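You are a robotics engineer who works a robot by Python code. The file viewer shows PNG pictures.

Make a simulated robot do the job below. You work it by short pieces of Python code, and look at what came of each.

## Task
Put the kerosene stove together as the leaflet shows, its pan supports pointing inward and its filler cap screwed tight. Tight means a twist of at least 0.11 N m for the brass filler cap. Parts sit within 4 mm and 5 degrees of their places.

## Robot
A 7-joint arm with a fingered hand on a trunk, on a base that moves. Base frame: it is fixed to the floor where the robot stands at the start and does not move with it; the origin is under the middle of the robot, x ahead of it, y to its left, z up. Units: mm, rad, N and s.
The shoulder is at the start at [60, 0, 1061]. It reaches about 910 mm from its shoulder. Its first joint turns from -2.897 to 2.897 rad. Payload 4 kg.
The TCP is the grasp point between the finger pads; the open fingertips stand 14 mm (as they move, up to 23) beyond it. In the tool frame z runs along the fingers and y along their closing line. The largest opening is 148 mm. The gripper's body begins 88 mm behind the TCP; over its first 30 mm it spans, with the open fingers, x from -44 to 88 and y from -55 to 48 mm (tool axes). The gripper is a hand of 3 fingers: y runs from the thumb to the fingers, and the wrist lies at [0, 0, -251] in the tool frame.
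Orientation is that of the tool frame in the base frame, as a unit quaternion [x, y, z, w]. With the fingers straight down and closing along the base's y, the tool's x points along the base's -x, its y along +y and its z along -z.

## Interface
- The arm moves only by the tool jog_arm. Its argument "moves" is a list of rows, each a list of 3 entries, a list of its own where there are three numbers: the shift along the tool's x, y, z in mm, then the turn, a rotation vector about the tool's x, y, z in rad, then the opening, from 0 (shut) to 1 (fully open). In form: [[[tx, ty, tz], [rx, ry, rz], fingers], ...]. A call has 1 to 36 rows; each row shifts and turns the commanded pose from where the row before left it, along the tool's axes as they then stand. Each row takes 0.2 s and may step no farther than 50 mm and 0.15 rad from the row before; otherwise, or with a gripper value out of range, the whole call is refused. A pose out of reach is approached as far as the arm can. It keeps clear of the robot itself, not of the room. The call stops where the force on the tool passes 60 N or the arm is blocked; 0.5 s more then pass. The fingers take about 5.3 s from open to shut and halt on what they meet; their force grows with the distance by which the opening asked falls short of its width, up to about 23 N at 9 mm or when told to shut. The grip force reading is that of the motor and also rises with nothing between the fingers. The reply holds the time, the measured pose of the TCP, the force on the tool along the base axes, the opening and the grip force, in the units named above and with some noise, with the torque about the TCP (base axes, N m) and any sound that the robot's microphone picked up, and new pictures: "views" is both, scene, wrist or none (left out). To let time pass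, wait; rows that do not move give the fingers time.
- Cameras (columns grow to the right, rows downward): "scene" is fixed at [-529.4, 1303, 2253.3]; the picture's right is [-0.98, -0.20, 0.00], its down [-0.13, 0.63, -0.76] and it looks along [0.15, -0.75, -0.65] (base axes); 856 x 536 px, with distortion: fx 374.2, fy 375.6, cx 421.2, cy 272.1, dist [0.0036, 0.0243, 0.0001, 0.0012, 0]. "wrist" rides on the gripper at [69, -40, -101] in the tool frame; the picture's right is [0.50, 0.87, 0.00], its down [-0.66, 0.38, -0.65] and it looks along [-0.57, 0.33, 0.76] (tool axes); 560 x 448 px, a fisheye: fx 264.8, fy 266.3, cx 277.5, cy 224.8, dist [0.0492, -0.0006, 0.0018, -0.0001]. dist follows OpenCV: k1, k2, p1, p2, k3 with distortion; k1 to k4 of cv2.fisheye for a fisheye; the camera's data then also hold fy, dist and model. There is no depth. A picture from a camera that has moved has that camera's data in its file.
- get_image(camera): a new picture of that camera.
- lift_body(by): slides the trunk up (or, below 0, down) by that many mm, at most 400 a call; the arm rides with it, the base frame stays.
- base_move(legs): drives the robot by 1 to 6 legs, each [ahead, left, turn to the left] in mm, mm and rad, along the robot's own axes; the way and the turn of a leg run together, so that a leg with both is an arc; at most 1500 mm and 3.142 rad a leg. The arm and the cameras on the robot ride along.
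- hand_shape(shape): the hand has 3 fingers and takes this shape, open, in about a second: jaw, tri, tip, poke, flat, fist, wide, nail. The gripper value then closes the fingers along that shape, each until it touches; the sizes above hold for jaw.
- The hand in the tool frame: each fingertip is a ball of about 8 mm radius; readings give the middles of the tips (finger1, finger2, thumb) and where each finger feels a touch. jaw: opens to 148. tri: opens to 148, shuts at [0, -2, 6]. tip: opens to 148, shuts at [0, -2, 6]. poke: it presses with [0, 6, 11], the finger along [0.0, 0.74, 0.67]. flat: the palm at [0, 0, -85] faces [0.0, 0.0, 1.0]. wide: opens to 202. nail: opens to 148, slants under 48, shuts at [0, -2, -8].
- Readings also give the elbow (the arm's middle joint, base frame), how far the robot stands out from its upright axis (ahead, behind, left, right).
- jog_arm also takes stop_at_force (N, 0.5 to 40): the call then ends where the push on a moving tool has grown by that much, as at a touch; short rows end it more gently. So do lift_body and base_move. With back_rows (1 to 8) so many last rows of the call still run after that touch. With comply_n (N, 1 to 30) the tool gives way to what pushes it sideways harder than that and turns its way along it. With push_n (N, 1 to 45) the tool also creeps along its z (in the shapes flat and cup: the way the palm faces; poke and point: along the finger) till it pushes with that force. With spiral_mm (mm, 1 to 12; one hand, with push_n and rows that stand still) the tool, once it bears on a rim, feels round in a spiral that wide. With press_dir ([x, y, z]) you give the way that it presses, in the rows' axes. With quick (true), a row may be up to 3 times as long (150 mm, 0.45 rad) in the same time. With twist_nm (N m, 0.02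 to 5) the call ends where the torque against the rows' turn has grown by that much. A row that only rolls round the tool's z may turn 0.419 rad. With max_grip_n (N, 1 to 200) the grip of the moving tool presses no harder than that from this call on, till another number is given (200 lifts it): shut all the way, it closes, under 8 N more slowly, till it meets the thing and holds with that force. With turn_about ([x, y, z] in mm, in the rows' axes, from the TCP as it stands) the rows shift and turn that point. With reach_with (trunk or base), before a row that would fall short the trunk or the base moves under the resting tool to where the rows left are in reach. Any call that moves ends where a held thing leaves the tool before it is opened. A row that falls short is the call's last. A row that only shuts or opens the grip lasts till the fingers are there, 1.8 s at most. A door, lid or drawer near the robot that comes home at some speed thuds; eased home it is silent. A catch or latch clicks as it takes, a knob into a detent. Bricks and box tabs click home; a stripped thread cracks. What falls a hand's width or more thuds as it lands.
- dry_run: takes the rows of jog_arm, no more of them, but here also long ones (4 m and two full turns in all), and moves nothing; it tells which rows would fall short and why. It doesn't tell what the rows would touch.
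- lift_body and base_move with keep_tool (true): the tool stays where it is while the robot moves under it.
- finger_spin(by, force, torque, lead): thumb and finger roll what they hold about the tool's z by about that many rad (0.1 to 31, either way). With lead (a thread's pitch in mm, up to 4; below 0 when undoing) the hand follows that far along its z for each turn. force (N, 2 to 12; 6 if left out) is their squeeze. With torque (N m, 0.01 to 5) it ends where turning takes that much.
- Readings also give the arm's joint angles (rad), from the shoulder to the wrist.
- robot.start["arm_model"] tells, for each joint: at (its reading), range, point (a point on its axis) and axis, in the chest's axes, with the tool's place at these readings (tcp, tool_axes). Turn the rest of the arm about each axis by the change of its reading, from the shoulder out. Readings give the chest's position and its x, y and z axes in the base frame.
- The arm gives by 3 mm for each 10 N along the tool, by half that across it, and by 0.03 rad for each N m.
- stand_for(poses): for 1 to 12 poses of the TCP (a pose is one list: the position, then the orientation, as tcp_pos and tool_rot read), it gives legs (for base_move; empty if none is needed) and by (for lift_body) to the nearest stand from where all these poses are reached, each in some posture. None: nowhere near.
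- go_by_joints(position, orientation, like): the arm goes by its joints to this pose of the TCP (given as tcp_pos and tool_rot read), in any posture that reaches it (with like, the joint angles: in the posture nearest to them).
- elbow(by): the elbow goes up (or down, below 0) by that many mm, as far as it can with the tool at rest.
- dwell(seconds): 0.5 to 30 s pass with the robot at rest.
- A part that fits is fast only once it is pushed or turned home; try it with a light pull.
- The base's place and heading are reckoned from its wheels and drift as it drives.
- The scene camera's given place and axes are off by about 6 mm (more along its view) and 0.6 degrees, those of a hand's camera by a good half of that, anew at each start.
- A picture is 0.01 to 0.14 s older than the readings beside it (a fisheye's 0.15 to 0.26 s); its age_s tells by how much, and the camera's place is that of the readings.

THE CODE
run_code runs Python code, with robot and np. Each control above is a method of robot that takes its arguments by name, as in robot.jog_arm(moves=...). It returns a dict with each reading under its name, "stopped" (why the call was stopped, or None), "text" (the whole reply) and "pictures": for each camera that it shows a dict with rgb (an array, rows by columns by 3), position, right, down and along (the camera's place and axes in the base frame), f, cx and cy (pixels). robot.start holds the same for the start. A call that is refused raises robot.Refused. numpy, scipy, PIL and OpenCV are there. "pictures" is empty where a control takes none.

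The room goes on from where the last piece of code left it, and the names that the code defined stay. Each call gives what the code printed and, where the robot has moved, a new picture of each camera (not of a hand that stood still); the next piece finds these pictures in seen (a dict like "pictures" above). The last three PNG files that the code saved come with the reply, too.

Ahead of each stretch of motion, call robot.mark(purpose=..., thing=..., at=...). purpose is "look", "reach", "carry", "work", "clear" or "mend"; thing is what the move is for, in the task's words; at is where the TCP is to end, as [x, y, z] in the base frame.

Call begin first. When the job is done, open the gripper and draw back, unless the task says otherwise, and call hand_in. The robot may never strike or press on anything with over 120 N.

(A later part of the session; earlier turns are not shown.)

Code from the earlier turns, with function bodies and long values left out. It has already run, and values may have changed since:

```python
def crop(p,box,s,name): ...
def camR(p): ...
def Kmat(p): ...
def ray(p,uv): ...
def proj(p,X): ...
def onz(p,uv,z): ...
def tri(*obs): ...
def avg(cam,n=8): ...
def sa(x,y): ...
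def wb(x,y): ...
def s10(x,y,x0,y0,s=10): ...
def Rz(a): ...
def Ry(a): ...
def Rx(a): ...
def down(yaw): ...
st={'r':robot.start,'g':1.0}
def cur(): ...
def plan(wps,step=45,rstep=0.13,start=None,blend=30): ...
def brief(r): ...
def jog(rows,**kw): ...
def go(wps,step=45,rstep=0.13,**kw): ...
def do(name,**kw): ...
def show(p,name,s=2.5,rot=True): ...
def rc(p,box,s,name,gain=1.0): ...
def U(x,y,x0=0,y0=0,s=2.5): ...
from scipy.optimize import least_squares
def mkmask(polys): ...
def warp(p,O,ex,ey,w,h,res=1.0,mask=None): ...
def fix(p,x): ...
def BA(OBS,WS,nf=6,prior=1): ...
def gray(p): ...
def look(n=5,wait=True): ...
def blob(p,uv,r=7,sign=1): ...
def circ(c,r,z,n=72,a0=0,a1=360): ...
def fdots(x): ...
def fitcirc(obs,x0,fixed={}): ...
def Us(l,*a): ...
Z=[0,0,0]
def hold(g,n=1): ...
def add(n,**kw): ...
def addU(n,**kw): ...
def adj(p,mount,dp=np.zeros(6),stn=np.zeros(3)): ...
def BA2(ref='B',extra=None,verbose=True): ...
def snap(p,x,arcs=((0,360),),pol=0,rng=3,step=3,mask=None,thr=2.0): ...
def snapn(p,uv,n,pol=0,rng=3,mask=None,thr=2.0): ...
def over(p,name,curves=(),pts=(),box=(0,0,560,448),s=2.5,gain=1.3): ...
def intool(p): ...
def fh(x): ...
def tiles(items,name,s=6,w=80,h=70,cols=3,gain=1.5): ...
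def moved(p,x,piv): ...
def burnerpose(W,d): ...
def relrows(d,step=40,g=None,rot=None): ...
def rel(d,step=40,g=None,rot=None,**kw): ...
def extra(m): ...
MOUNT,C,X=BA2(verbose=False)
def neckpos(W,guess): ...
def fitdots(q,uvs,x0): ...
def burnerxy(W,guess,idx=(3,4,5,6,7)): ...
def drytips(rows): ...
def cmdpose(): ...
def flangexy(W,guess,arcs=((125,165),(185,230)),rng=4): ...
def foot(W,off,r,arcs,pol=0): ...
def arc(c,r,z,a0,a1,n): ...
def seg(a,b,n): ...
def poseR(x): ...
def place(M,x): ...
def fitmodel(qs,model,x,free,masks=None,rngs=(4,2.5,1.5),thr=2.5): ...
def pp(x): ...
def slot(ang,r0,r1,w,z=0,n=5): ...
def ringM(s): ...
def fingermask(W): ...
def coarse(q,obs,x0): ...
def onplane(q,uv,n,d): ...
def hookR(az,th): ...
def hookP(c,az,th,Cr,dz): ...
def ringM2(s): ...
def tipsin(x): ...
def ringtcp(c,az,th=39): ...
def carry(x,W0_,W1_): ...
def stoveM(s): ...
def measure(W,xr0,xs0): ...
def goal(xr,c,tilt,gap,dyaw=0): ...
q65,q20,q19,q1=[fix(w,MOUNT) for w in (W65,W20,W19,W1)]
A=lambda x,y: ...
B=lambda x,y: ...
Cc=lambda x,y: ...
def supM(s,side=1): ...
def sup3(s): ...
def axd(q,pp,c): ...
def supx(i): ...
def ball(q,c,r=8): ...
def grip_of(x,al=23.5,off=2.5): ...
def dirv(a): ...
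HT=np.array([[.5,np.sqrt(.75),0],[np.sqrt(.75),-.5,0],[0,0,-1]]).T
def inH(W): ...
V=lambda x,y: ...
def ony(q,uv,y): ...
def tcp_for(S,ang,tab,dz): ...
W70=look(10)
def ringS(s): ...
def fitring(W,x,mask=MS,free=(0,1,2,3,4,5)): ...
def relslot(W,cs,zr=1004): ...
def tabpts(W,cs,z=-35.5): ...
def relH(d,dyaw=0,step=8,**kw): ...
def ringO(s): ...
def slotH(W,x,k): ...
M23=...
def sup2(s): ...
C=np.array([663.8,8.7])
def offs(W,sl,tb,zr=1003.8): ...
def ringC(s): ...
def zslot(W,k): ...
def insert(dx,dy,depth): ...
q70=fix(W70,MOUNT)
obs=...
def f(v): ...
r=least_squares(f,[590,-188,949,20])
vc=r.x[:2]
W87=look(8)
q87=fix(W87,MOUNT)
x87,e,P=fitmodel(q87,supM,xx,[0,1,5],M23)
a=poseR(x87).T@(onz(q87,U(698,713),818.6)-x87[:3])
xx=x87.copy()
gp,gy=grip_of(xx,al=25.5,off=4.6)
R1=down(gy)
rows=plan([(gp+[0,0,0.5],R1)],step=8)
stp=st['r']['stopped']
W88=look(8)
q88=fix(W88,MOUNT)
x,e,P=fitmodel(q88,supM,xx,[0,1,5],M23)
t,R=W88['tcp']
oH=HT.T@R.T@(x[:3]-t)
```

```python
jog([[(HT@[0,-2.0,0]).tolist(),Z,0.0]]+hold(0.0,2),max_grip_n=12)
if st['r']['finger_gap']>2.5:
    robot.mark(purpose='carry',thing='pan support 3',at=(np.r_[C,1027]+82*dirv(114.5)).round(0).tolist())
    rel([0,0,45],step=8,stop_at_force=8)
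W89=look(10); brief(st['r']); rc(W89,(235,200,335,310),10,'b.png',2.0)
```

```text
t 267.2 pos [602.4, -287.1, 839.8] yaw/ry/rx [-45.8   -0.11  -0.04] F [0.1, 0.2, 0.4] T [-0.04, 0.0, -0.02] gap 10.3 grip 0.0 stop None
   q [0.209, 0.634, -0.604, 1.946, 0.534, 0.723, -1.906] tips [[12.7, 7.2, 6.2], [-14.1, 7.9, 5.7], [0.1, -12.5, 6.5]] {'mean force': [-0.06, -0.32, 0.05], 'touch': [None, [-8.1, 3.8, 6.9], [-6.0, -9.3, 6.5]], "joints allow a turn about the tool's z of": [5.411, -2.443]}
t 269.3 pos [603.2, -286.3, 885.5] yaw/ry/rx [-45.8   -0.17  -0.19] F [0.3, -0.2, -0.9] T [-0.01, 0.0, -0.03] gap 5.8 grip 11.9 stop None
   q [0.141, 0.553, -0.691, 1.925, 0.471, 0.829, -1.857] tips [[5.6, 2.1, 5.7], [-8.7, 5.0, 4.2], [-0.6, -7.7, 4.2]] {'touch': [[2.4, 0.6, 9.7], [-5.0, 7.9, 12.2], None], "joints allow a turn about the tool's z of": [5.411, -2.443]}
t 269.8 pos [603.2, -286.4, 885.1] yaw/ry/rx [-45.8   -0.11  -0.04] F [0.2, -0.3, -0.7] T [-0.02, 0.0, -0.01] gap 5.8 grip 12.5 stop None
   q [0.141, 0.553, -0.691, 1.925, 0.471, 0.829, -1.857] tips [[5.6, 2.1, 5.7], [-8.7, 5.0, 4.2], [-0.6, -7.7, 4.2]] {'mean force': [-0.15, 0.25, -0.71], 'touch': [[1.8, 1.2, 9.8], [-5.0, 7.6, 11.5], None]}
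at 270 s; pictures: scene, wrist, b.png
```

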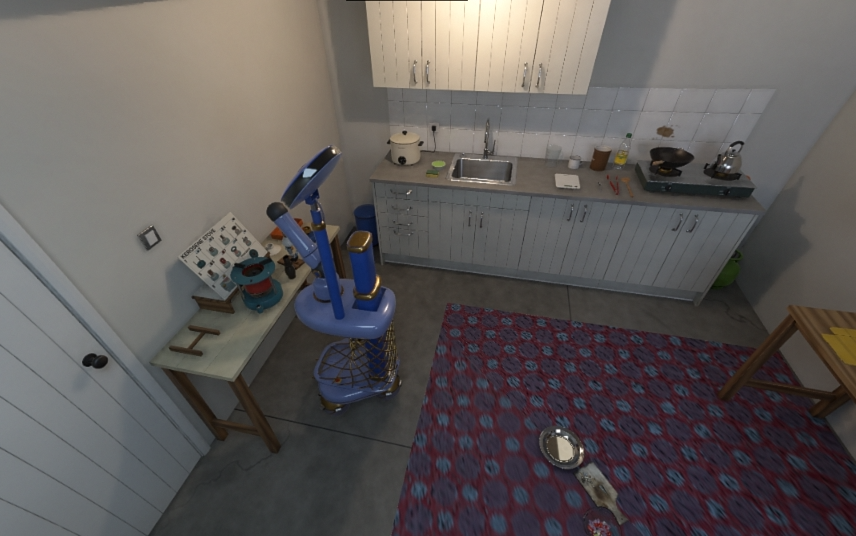

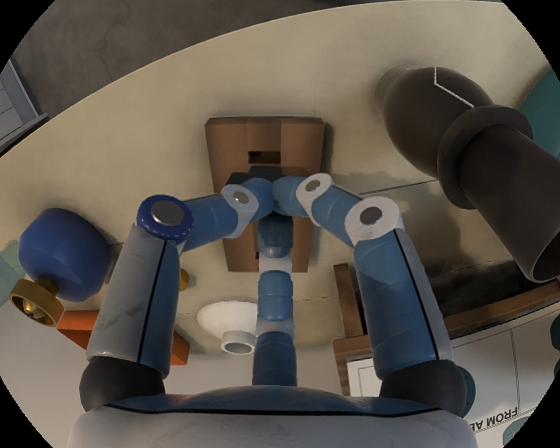

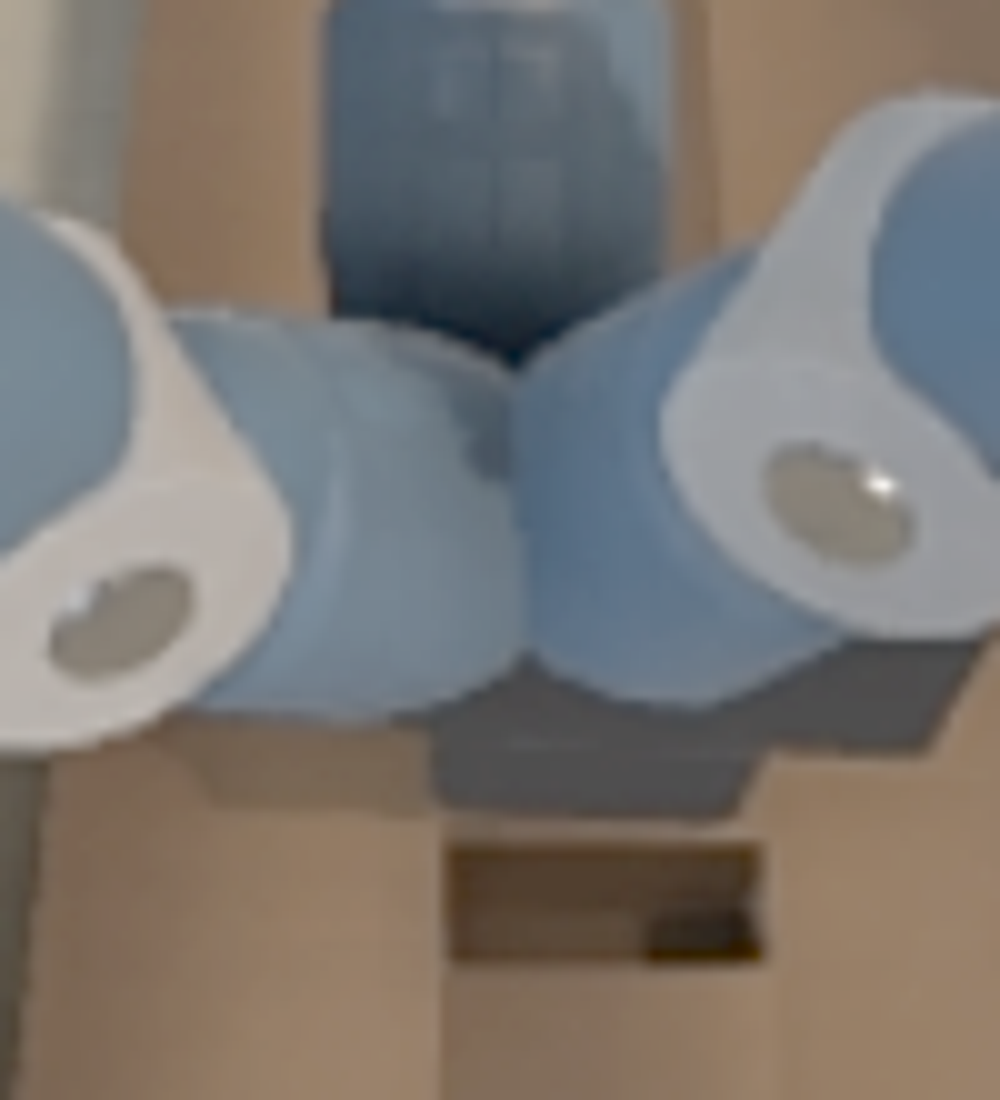

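```python
h=inH(W89); h['position']=np.array([3.1,76.2,99.3]); q89=fix(W89,MOUNT)
print(inH(W89)['position'])
for y in (-3,-1.5,0,1.5,3):
    print(y,[ony(h,V(*p),y).round(1) for p in [(930,756),(772,750),(428,730),(736,823),(442,809)]])
P=relslot(W89,[(447,843),(760,842),(766,965),(446,966)],819.3); print(P.round(1))
rc(W89,(200,200,360,320),7,'a.png',2.0)
```

```text
[  1.532  76.546 100.464]
-3 [array([-25.1,  -3. , -42.7]), array([-15.2,  -3. , -41.6]), array([  5.8,  -3. , -39. ]), array([-13.8,  -3. , -51.1]), array([  5.1,  -3. , -49.1])]
-1.5 [array([-24.6,  -1.5, -40. ]), array([-14.8,  -1.5, -39. ]), array([  5.8,  -1.5, -36.4]), array([-13.4,  -1.5, -48.3]), array([  5. ,  -1.5, -46.3])]
0 [array([-24. ,   0. , -37.3]), array([-14.5,   0. , -36.3]), array([  5.7,   0. , -33.8]), array([-13.1,   0. , -45.4]), array([  5. ,   0. , -43.5])]
1.5 [array([-23.5,   1.5, -34.6]), array([-14.1,   1.5, -33.6]), array([  5.7,   1.5, -31.2]), array([-12.8,   1.5, -42.6]), array([  4.9,   1.5, -40.6])]
3 [array([-23. ,   3. , -31.9]), array([-13.8,   3. , -31. ]), array([  5.6,   3. , -28.6]), array([-12.5,   3. , -39.7]), array([  4.9,   3. , -37.8])]
[[  3.3  -9.5 -65.8]
 [-18.7  -9.5 -65.8]
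 [-18.6   0.  -65.8]
 [  3.3  -0.  -65.8]]
at 270 s; pictures: a.png
```

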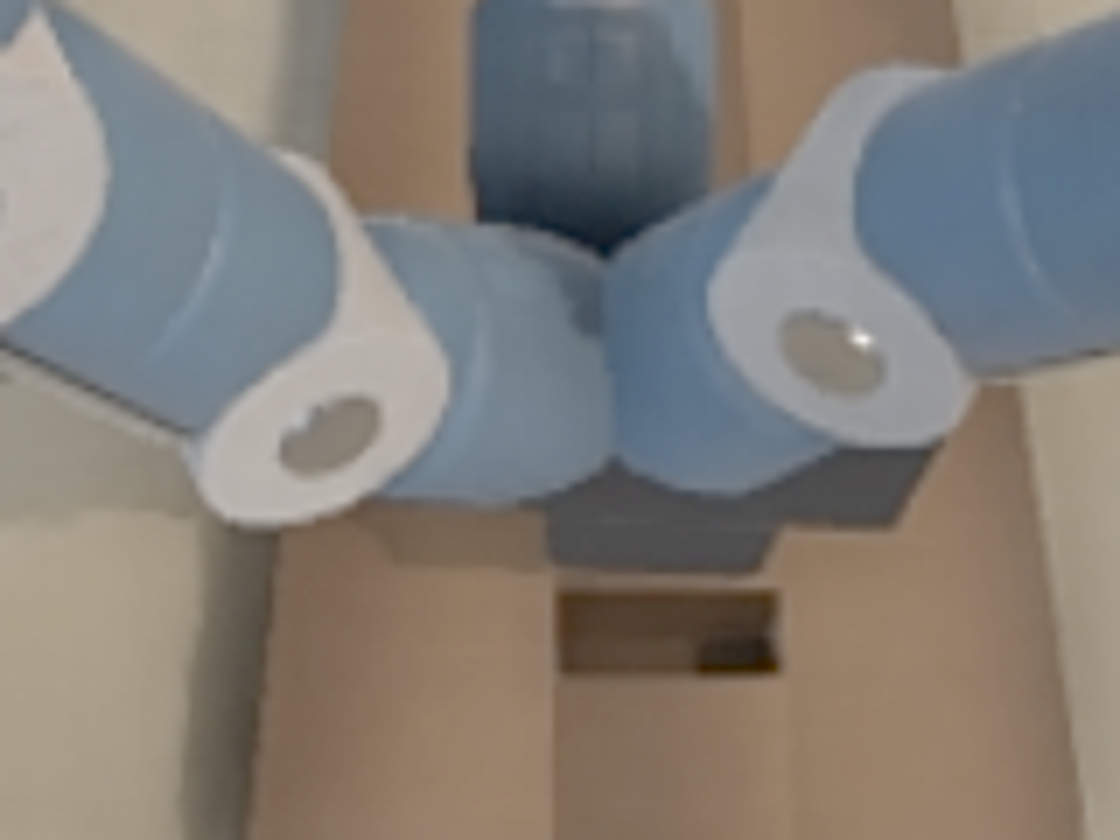

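```python
p,R=cur(); robot.mark(purpose='mend',thing='pan support 3',at=[602.5,-288,840])
relH([-1.8,-0.6,-16],0,step=3.5,stop_at_force=4.5)
W90=look(10); brief(st['r']); rc(W90,(235,200,335,310),10,'b.png',2.0)
```

```text
t 271.2 pos [603.9, -289.2, 871.4] yaw/ry/rx [-45.8   -0.11  -0.04] F [-0.3, -0.2, -1.1] T [0.02, -0.01, 0.0] gap 5.8 grip 12.2 stop None
   q [0.168, 0.585, -0.665, 1.927, 0.496, 0.799, -1.878] tips [[5.6, 2.1, 5.7], [-8.7, 5.0, 4.2], [-0.6, -7.7, 4.2]] {'touch': [[2.5, 0.5, 9.2], [-4.7, 7.8, 11.6], None], "joints allow a turn about the tool's z of": [5.411, -2.443]}
t 271.7 pos [603.8, -289.2, 871.6] yaw/ry/rx [-45.8   -0.11  -0.04] F [0.3, -0.3, -1.2] T [0.01, 0.01, 0.0] gap 5.8 grip 11.8 stop None
   q [0.168, 0.585, -0.665, 1.927, 0.496, 0.798, -1.878] tips [[5.6, 2.1, 5.7], [-8.7, 5.0, 4.2], [-0.6, -7.7, 4.2]] {'mean force': [-0.16, -0.11, -0.9], 'touch': [[1.6, 0.5, 9.2], [-5.1, 7.6, 12.6], None]}
at 272 s; pictures: scene, wrist, b.png
```

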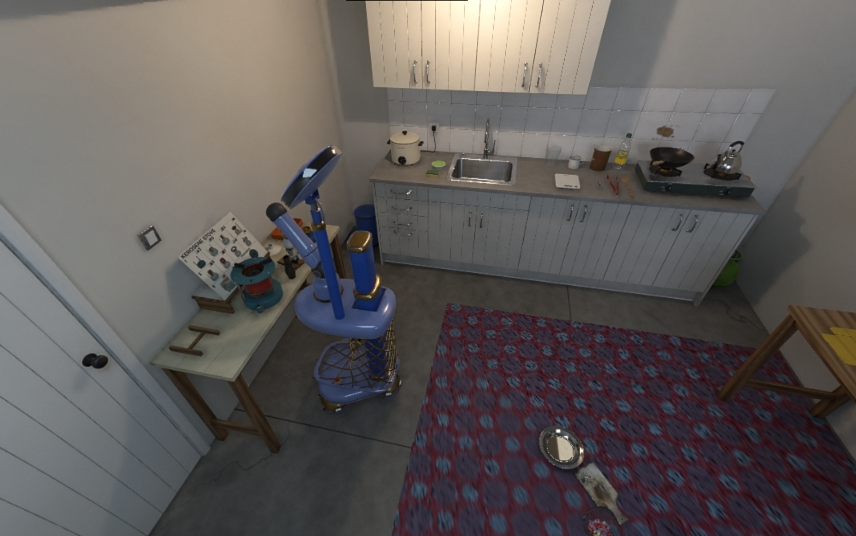

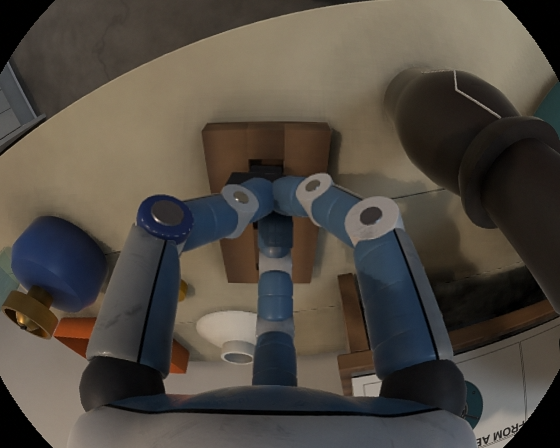

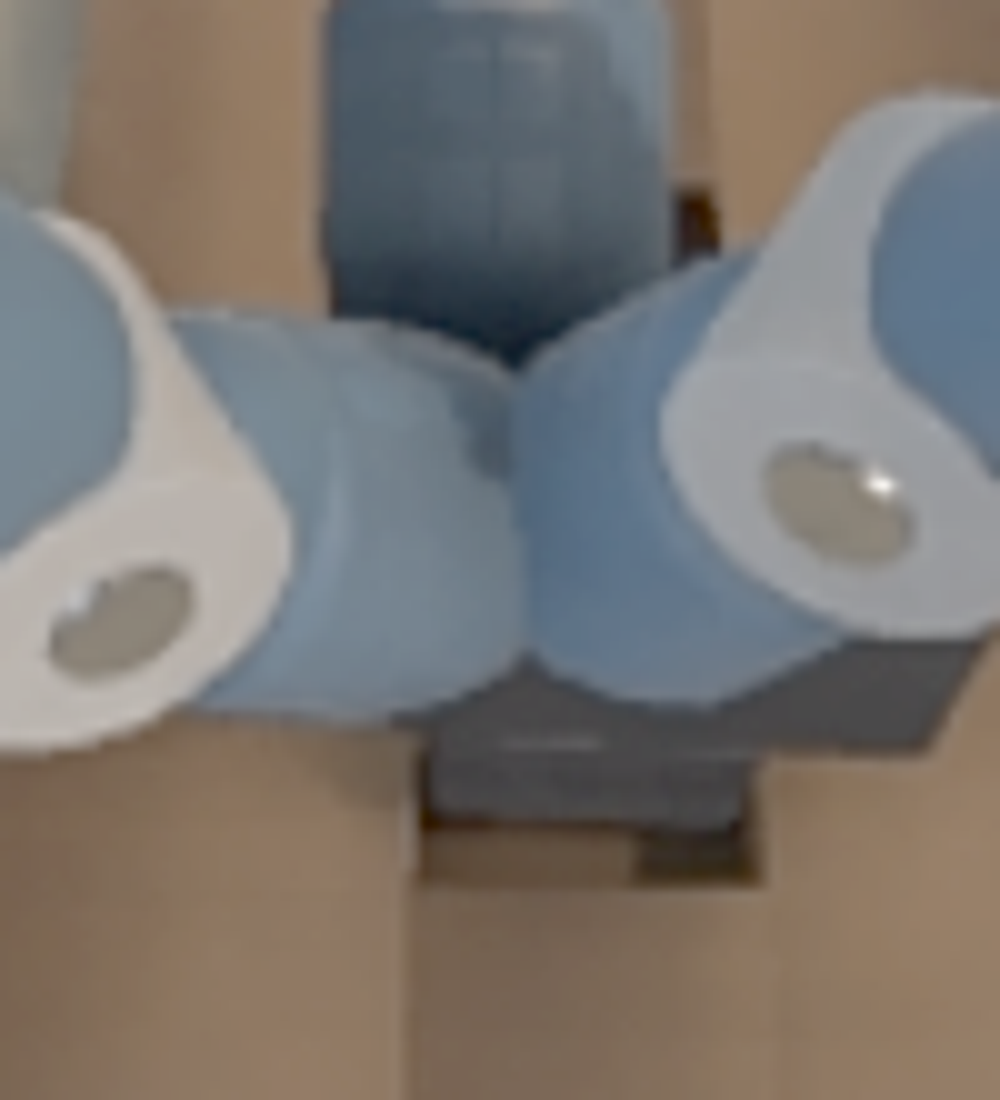

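```python
relH([0.2,0.3,-10],0,step=1.6,stop_at_force=4.5)
W91=look(10); brief(st['r']); rc(W91,(235,200,335,310),10,'b.png',2.0)
```

```text
t 273.6 pos [602.5, -287.9, 860.0] yaw/ry/rx [-45.8   -0.11  -0.04] F [-0.3, 0.1, -1.1] T [0.01, 0.02, -0.04] gap 5.8 grip 12.0 stop None
   q [0.18, 0.6, -0.648, 1.936, 0.51, 0.773, -1.89] tips [[5.6, 2.1, 5.7], [-8.7, 5.0, 4.2], [-0.6, -7.7, 4.2]] {'touch': [[2.1, 1.7, 9.2], [-4.9, 7.9, 11.6], None], "joints allow a turn about the tool's z of": [5.411, -2.443]}
t 274.1 pos [602.5, -287.9, 860.1] yaw/ry/rx [-45.8   -0.11  -0.04] F [0.3, -0.3, -0.6] T [-0.01, 0.0, -0.02] gap 5.8 grip 12.3 stop None
   q [0.18, 0.6, -0.648, 1.936, 0.51, 0.773, -1.89] tips [[5.6, 2.1, 5.7], [-8.7, 5.0, 4.2], [-0.6, -7.7, 4.2]] {'mean force': [0.11, 0.11, -1.03], 'touch': [[1.9, 1.5, 9.3], [-4.9, 8.5, 12.4], None]}
at 274 s; pictures: scene, wrist, b.png
```

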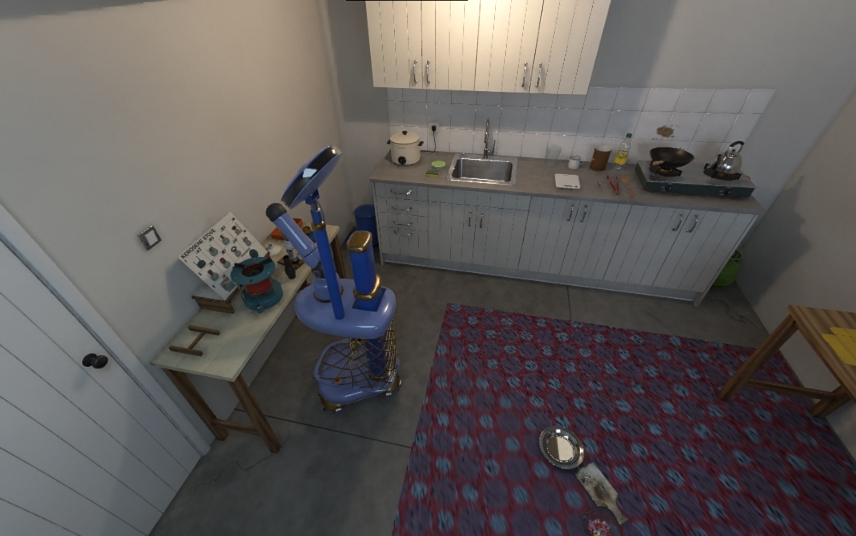

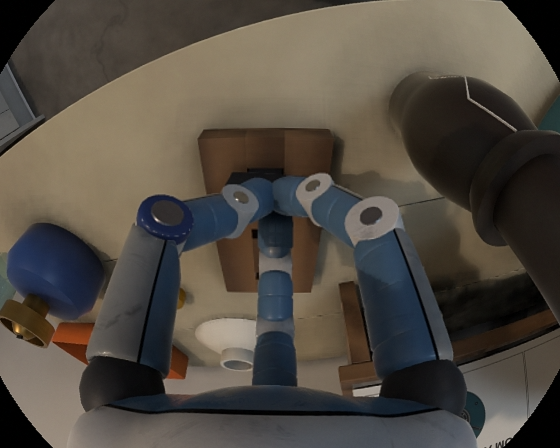

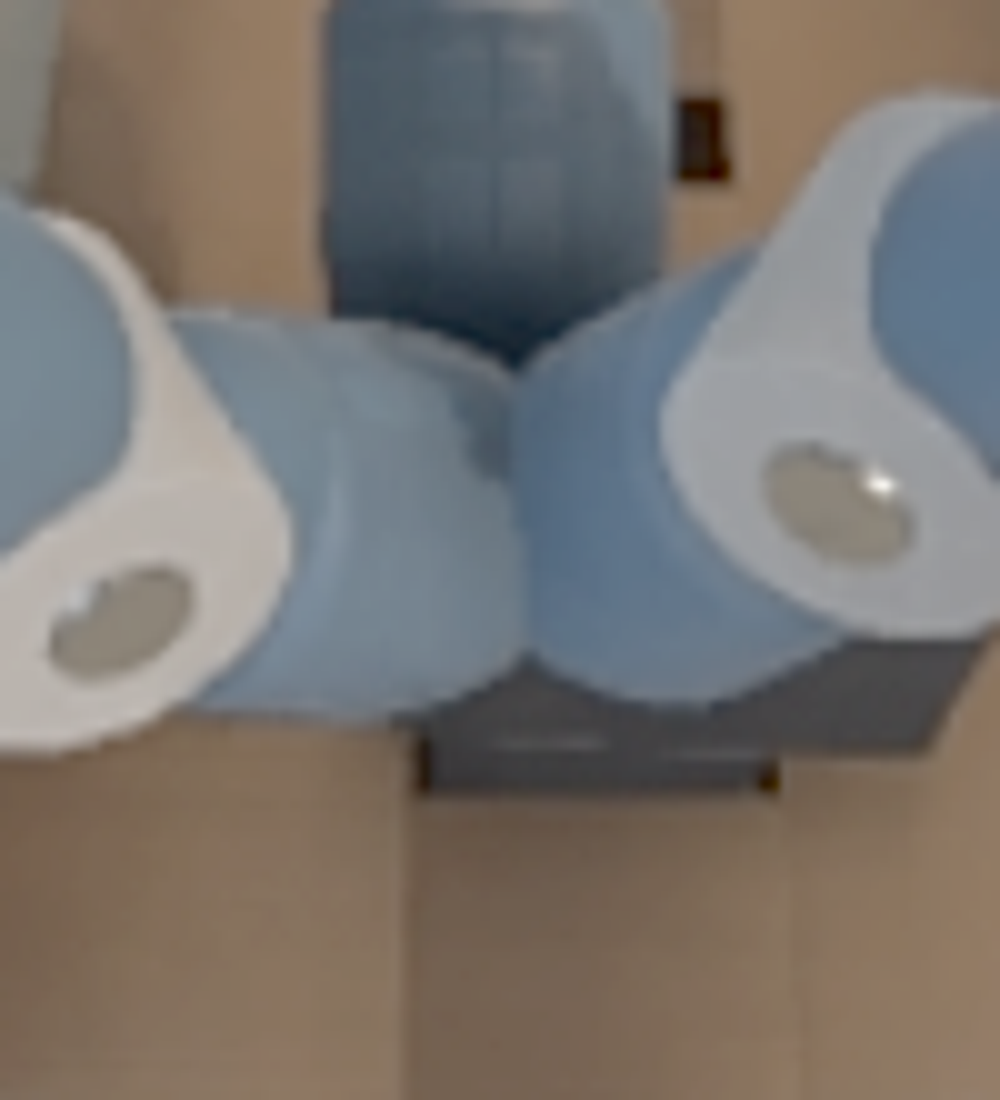

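```python
relH([0,0,-5],0,step=1.7,stop_at_force=4.5)
jog(hold(0.23,1))
W92=look(8); rc(W92,(170,170,390,330),5,'a.png',1.8)
```

```text
t 275.0 pos [603.6, -287.7, 855.2] yaw/ry/rx [-45.8   -0.11  -0.04] F [-0.4, 0.9, 0.2] T [-0.02, 0.01, -0.01] gap 5.8 grip 11.1 stop None
   q [0.187, 0.609, -0.639, 1.937, 0.518, 0.763, -1.895] tips [[5.6, 2.1, 5.7], [-8.7, 5.0, 4.2], [-0.6, -7.7, 4.2]] {'touch': [[1.9, 1.1, 9.0], [-4.9, 8.3, 11.9], None], "joints allow a turn about the tool's z of": [5.411, -2.443]}
t 275.9 pos [602.6, -289.5, 856.2] yaw/ry/rx [-45.8   -0.11  -0.04] F [-0.2, 0.1, 0.2] T [-0.01, -0.01, 0.0] gap 34.1 grip 0.1 stop None
   q [0.188, 0.609, -0.639, 1.939, 0.518, 0.761, -1.897] tips [[22.6, 11.6, 6.6], [-22.2, 12.9, 6.1], [0.4, -24.8, 5.6]] {'mean force': [0.22, -0.15, -0.05], "joints allow a turn about the tool's z of": [5.411, -2.443]}
at 276 s; pictures: scene, wrist, a.png
```

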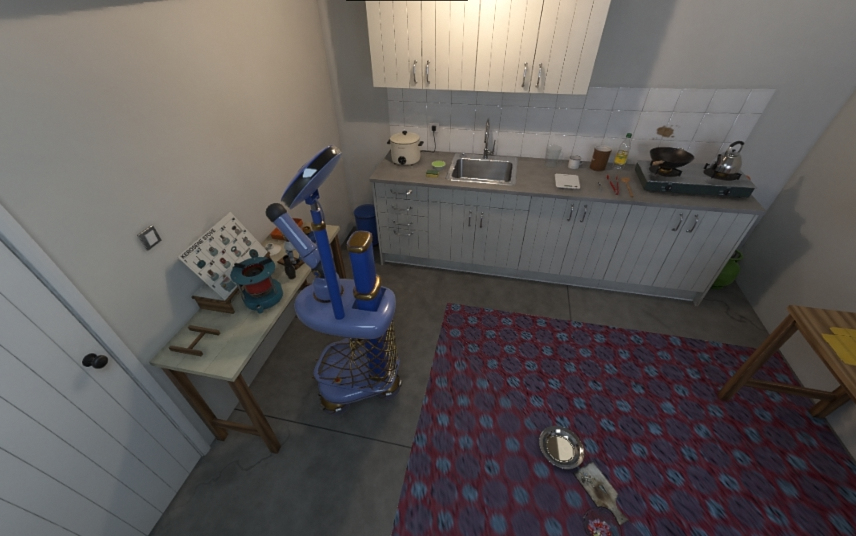

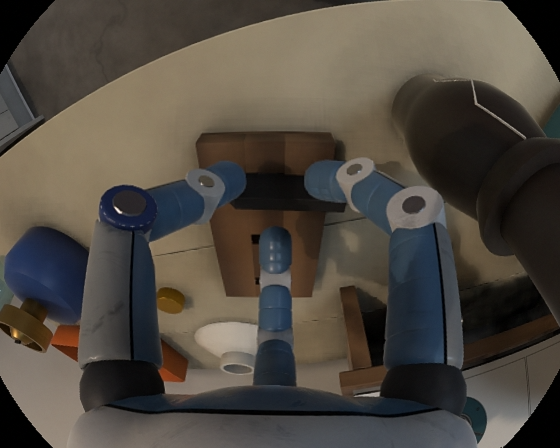

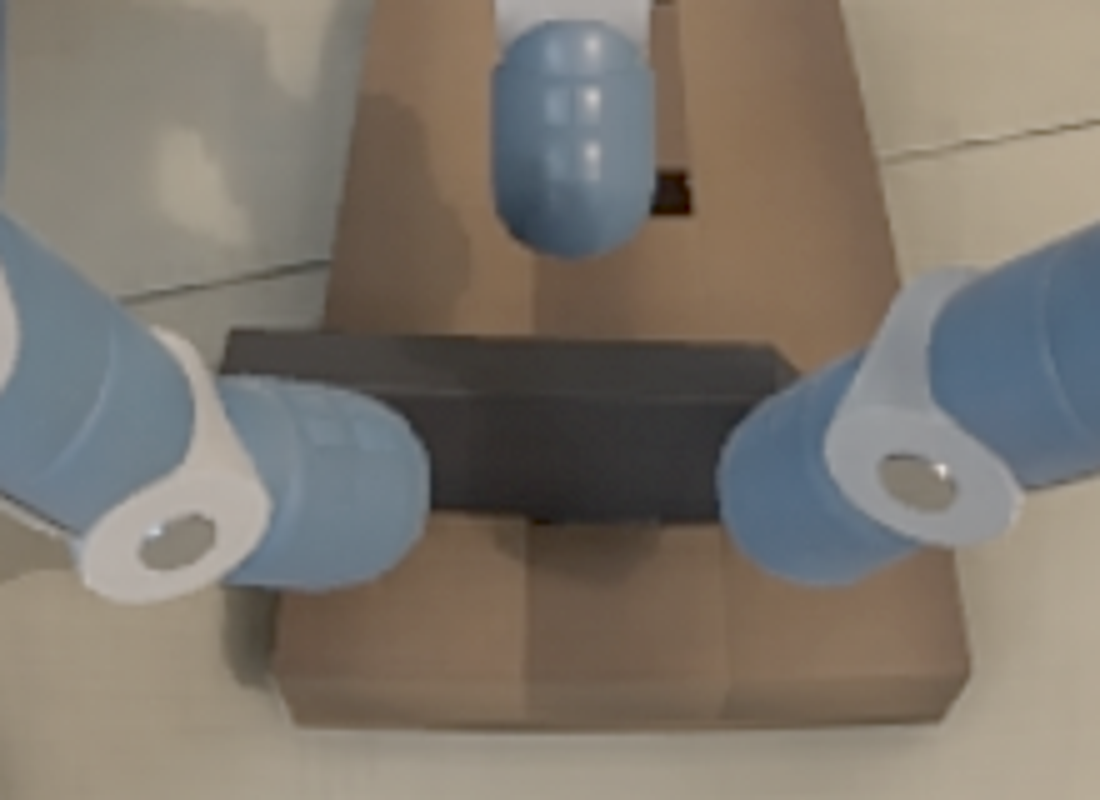

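```python
q=fix(W92,MOUNT); x,e,P=fitmodel(q,supM,xx,[0,1,5],M23,(6,3,1.5)); t,R=W92['tcp']; oH=HT.T@R.T@(x[:3]-t)+np.array([3.1,76.2,99.3])-inH(W92)['position']; print(oH,np.degrees(x[5]),e)
relH([0,float(np.clip(oH[1]+4.2,-1.5,1.5)),-16],0,step=6,stop_at_force=6)
jog(hold(0.0,2),max_grip_n=12)
if st['r']['finger_gap']>2.5 and st['r']['grip_force']>10:
    robot.mark(purpose='carry',thing='pan support 3',at=(np.r_[C,1027]+82*dirv(114.5)).round(0).tolist())
    rel([0,0,45],step=8,stop_at_force=8)
W93=look(10); brief(st['r']); rc(W93,(235,200,335,310),10,'b.png',2.0)
```

```text
[-24.466  -4.899 -37.282] 73.02854275095378 0.21834788988738787
t 277.6 pos [604.3, -290.3, 840.0] yaw/ry/rx [-45.8   -0.11  -0.04] F [0.2, 0.2, 0.0] T [-0.02, -0.01, 0.05] gap 34.3 grip 0.0 stop None
   q [0.209, 0.642, -0.611, 1.937, 0.541, 0.731, -1.913] tips [[22.6, 11.6, 6.6], [-22.2, 12.9, 6.1], [0.4, -24.8, 5.6]] {"joints allow a turn about the tool's z of": [5.411, -2.443]}
t 279.9 pos [604.2, -290.4, 839.9] yaw/ry/rx [-45.8   -0.11  -0.04] F [-0.5, -0.4, 0.6] T [-0.01, 0.01, -0.04] gap 5.4 grip 8.0 stop None
   q [0.209, 0.642, -0.611, 1.937, 0.541, 0.73, -1.913] tips [[6.4, 2.6, 5.1], [-13.6, 7.7, 5.4], [-0.4, -6.9, 5.5]] {'mean force': [-0.15, 0.11, 0.15], 'touch': [None, [-8.5, 4.6, 4.9], None], "joints allow a turn about the tool's z of": [5.411, -2.443]}
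t 280.4 pos [604.3, -290.3, 839.8] yaw/ry/rx [-45.8   -0.11  -0.04] F [0.2, 0.2, 0.3] T [0.02, 0.02, 0.01] gap 5.9 grip 8.6 stop None
   q [0.209, 0.642, -0.611, 1.937, 0.541, 0.73, -1.913] tips [[6.4, 2.6, 5.1], [-13.6, 7.7, 5.4], [-0.4, -6.9, 5.5]] {'mean force': [0.45, 0.29, -0.53], 'touch': [None, [-8.7, 5.4, 5.3], None]}
at 280 s; pictures: scene, wrist, b.png
```

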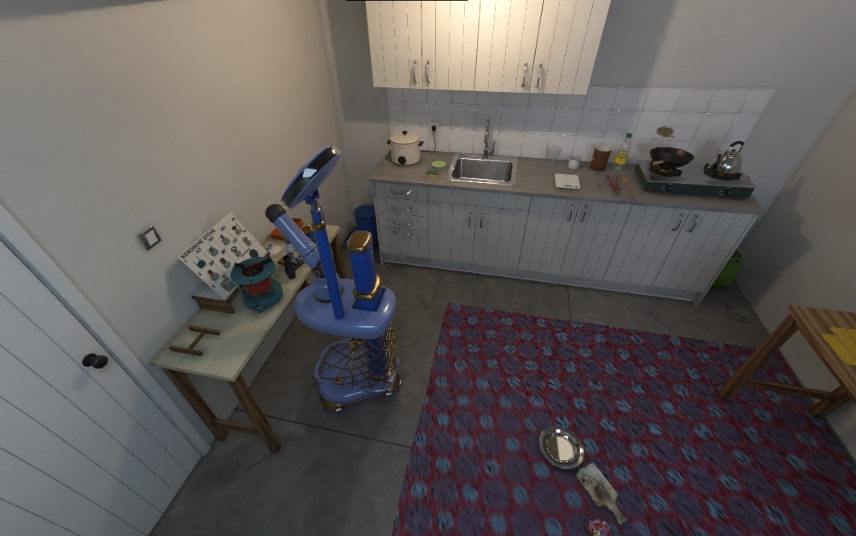

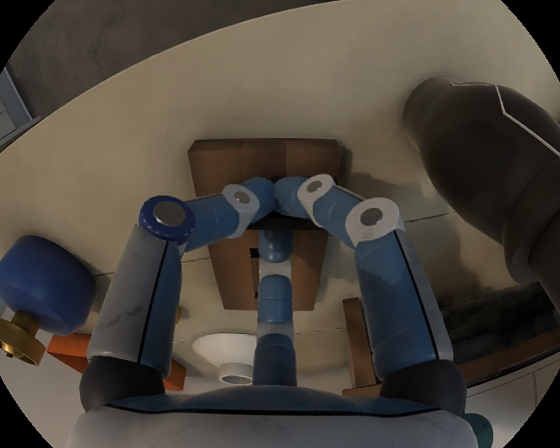

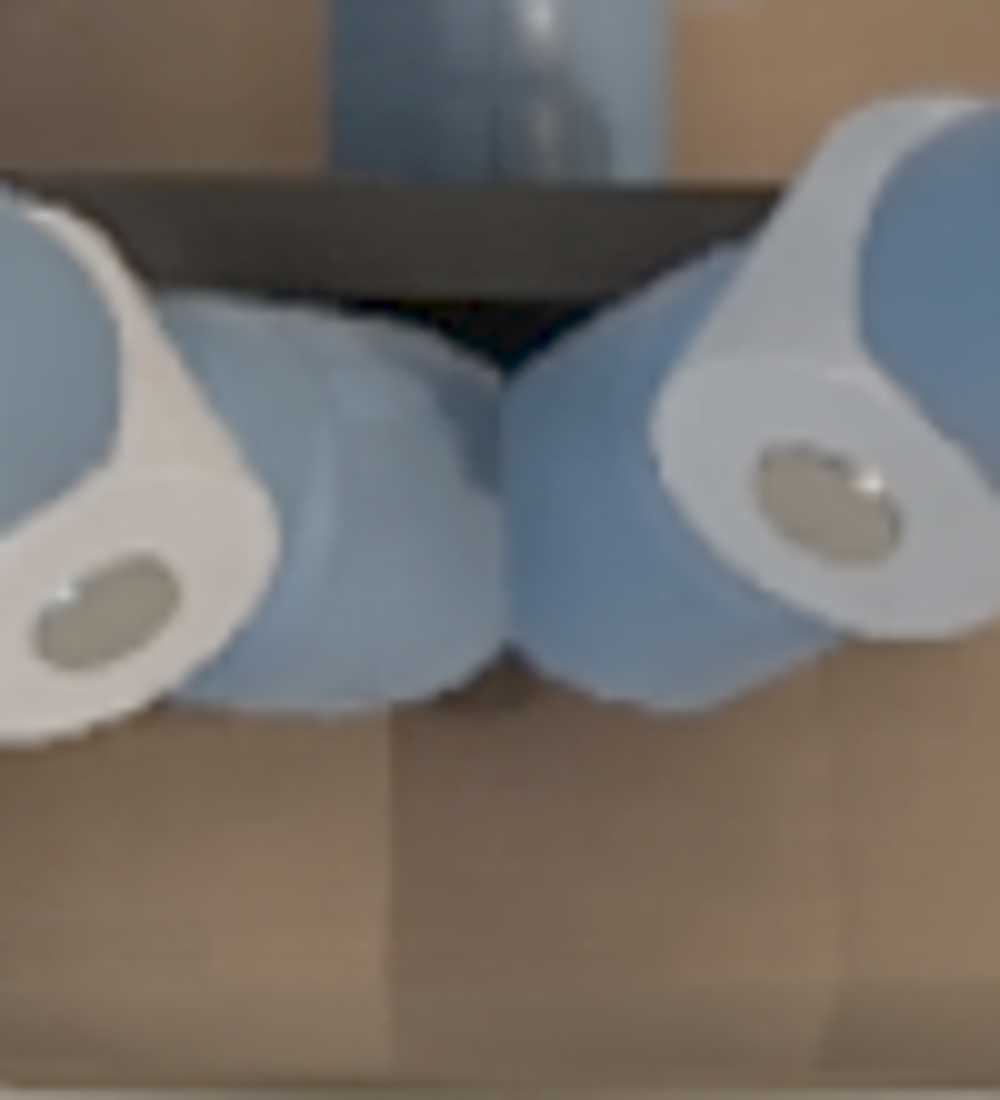

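```python
jog(hold(0.0,3),max_grip_n=13)
if st['r']['finger_gap']>2.5 and st['r']['grip_force']>10:
    robot.mark(purpose='carry',thing='pan support 3',at=(np.r_[C,1027]+82*dirv(114.5)).round(0).tolist())
    rel([0,0,45],step=8,stop_at_force=8)
W93=look(10); brief(st['r']); rc(W93,(235,200,335,310),10,'b.png',2.0)
```

```text
t 281.1 pos [604.3, -290.4, 839.8] yaw/ry/rx [-45.8   -0.11  -0.04] F [-0.1, -0.2, 0.6] T [-0.01, 0.01, 0.02] gap 5.7 grip 9.4 stop None
   q [0.209, 0.642, -0.611, 1.937, 0.541, 0.73, -1.913] tips [[6.4, 2.6, 5.1], [-13.8, 8.0, 6.7], [-0.4, -6.9, 5.5]] {'mean force': [0.16, -0.13, -0.14], 'touch': [None, [-8.3, 5.3, 4.9], None], "joints allow a turn about the tool's z of": [5.411, -2.443]}
t 281.6 pos [604.3, -290.3, 839.8] yaw/ry/rx [-45.8   -0.11  -0.04] F [0.6, -0.7, -0.5] T [0.0, 0.06, -0.01] gap 5.7 grip 9.5 stop None
   q [0.209, 0.642, -0.611, 1.937, 0.541, 0.73, -1.913] tips [[6.4, 2.6, 5.1], [-14.4, 7.6, 5.6], [-0.4, -6.9, 5.5]] {'mean force': [-0.14, -0.18, -0.27], 'touch': [None, [-8.7, 5.0, 5.1], None]}
at 282 s; pictures: scene, wrist, b.png
```

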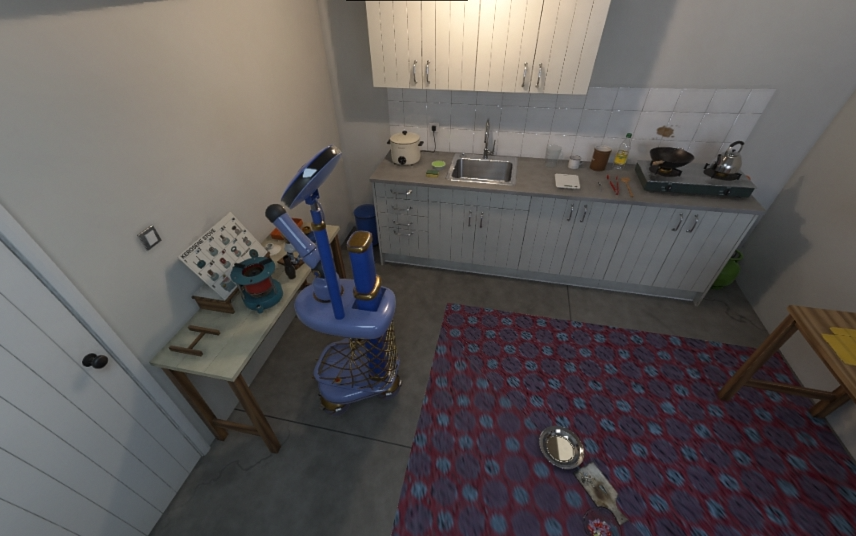

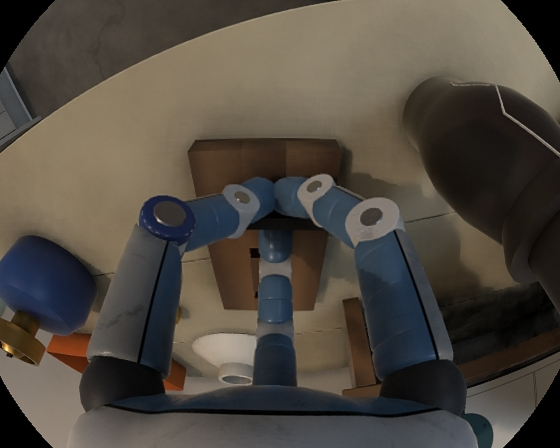

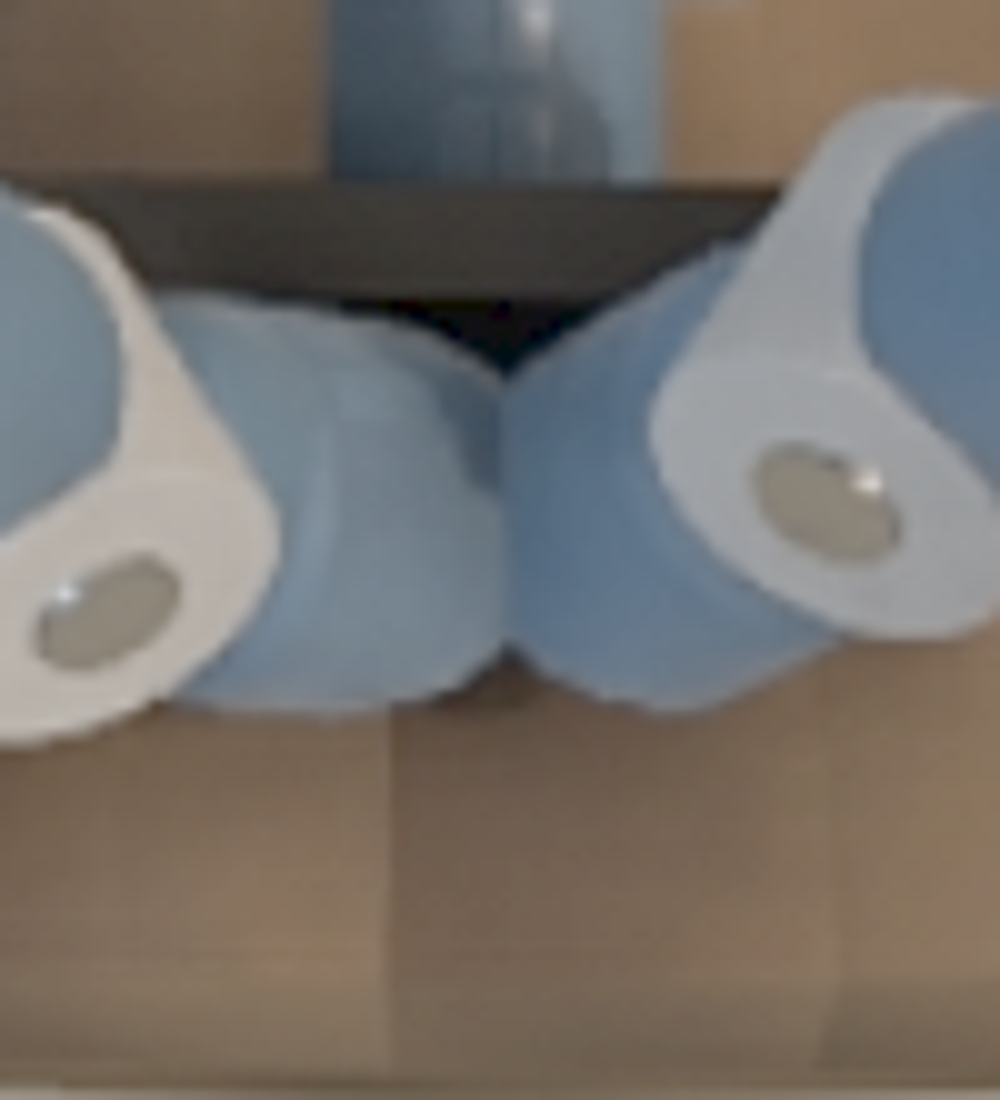

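```python
robot.mark(purpose='carry',thing='pan support 3',at=(np.r_[C,1027]+82*dirv(114.5)).round(0).tolist())
rel([0,0,45],step=8,stop_at_force=8,max_grip_n=15)
W93=look(10); brief(st['r']); rc(W93,(235,200,335,310),10,'b.png',2.0)
```

```text
t 283.9 pos [604.5, -289.1, 884.7] yaw/ry/rx [-45.8   -0.11  -0.04] F [-0.3, -0.1, 0.1] T [0.03, 0.0, 0.01] gap 5.9 grip 15.9 stop None
   q [0.147, 0.562, -0.691, 1.918, 0.478, 0.831, -1.864] tips [[5.3, 3.2, 4.4], [-13.1, 7.7, 5.5], [0.0, -7.1, 3.3]] {'touch': [None, [-8.9, 4.9, 4.9], None], "joints allow a turn about the tool's z of": [5.411, -2.443]}
t 284.4 pos [604.3, -289.5, 884.6] yaw/ry/rx [-45.8   -0.11  -0.04] F [0.1, -0.1, -1.3] T [0.01, -0.02, -0.01] gap 5.9 grip 15.1 stop None
   q [0.147, 0.562, -0.691, 1.918, 0.478, 0.831, -1.864] tips [[5.3, 3.2, 4.4], [-13.1, 7.7, 5.5], [0.0, -7.1, 3.3]] {'mean force': [-0.49, 0.21, -0.63], 'touch': [None, [-9.0, 5.0, 4.9], None]}
at 284 s; pictures: scene, wrist, b.png
```

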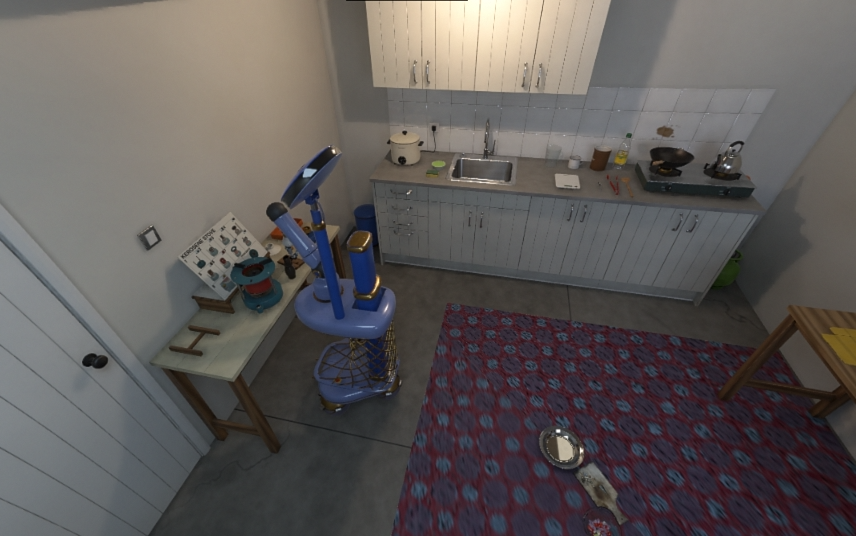

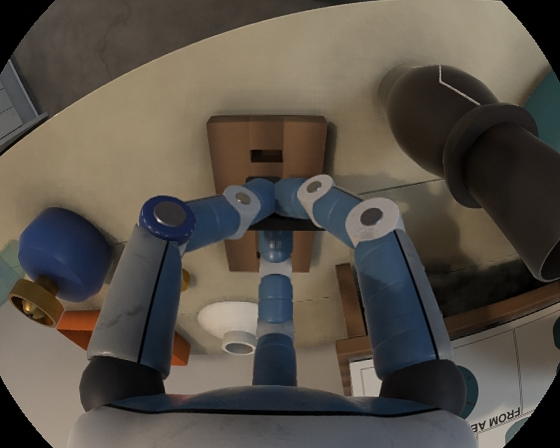

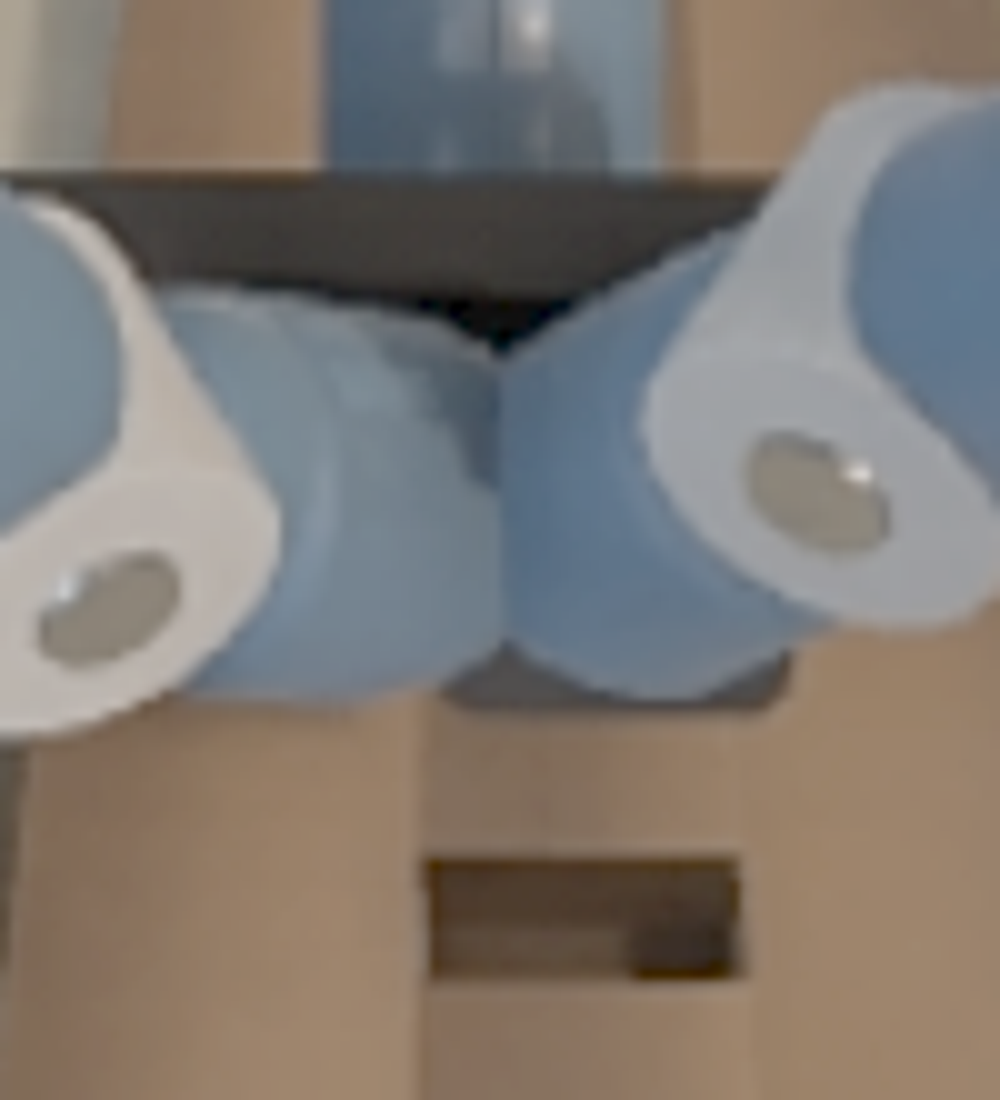

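```python
def tabpts(W,cs,z=-33.5):
    h=inH(W); h['position']=np.array([3.1,76.2,99.3]); return np.array([onz(h,V(*p),z) for p in cs])
Q=tabpts(W93,[(466,714),(768,713)]); TAB=Q.mean(0)-[0,3.6,0]; print(Q.round(1),TAB)
S=np.r_[C,1004.3]+88*dirv(114.5); tg=tcp_for(S,114.5,TAB,28); print(tg)
rows=plan([((606,-292,945),down(-48)),((608,-285,1010),down(-68)),((613,-205,1075),down(-100)),((622,-60,1092),down(-145)),(tg+[-2,-25,12],down(-178)),(tg,down(-185.5))],step=32)
print(len(rows),robot.dry_run(moves=rows)['text'])
jog(rows)
W94=look(10); brief(st['r']); rc(W94,(235,200,335,310),10,'b.png',1.8); show(W94,'a.png')
```

```text
[[  3.5  -0.6 -33.5]
 [-14.   -0.5 -33.5]] [ -5.254  -4.159 -33.5  ]
[ 633.271   85.721 1065.8  ]
21 every row is in reach
fingertips at the last pose, as now bent (base frame): [[637.0, 84.0, 1060.0], [619.0, 80.0, 1060.0], [633.0, 94.0, 1061.0]]
t 289.0 pos [633.6, 84.8, 1065.1] yaw/ry/rx [174.15  -0.1   -0.23] F [0.4, -0.4, -0.7] T [0.04, 0.01, -0.02] gap 5.9 grip 14.8 stop None
   q [-1.058, 0.098, -0.843, 1.85, 0.072, 1.225, 1.869] tips [[5.3, 3.2, 4.4], [-13.1, 7.7, 5.5], [0.0, -7.1, 3.3]] {'touch': [None, [-8.7, 5.3, 4.5], None], "joints allow a turn about the tool's z of": [2.094, -4.887]}
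t 289.5 pos [633.7, 84.9, 1065.1] yaw/ry/rx [174.27  -0.1   -0.23] F [0.3, -0.5, -1.1] T [0.02, 0.02, -0.01] gap 5.9 grip 15.1 stop None
   q [-1.058, 0.096, -0.841, 1.852, 0.072, 1.223, 1.866] tips [[5.3, 3.2, 4.4], [-13.1, 7.7, 5.5], [0.0, -7.1, 3.3]] {'mean force': [0.22, 0.28, -0.47], 'touch': [None, [-9.5, 5.0, 5.2], None]}
at 289 s; pictures: scene, wrist, b.png, a.png
```

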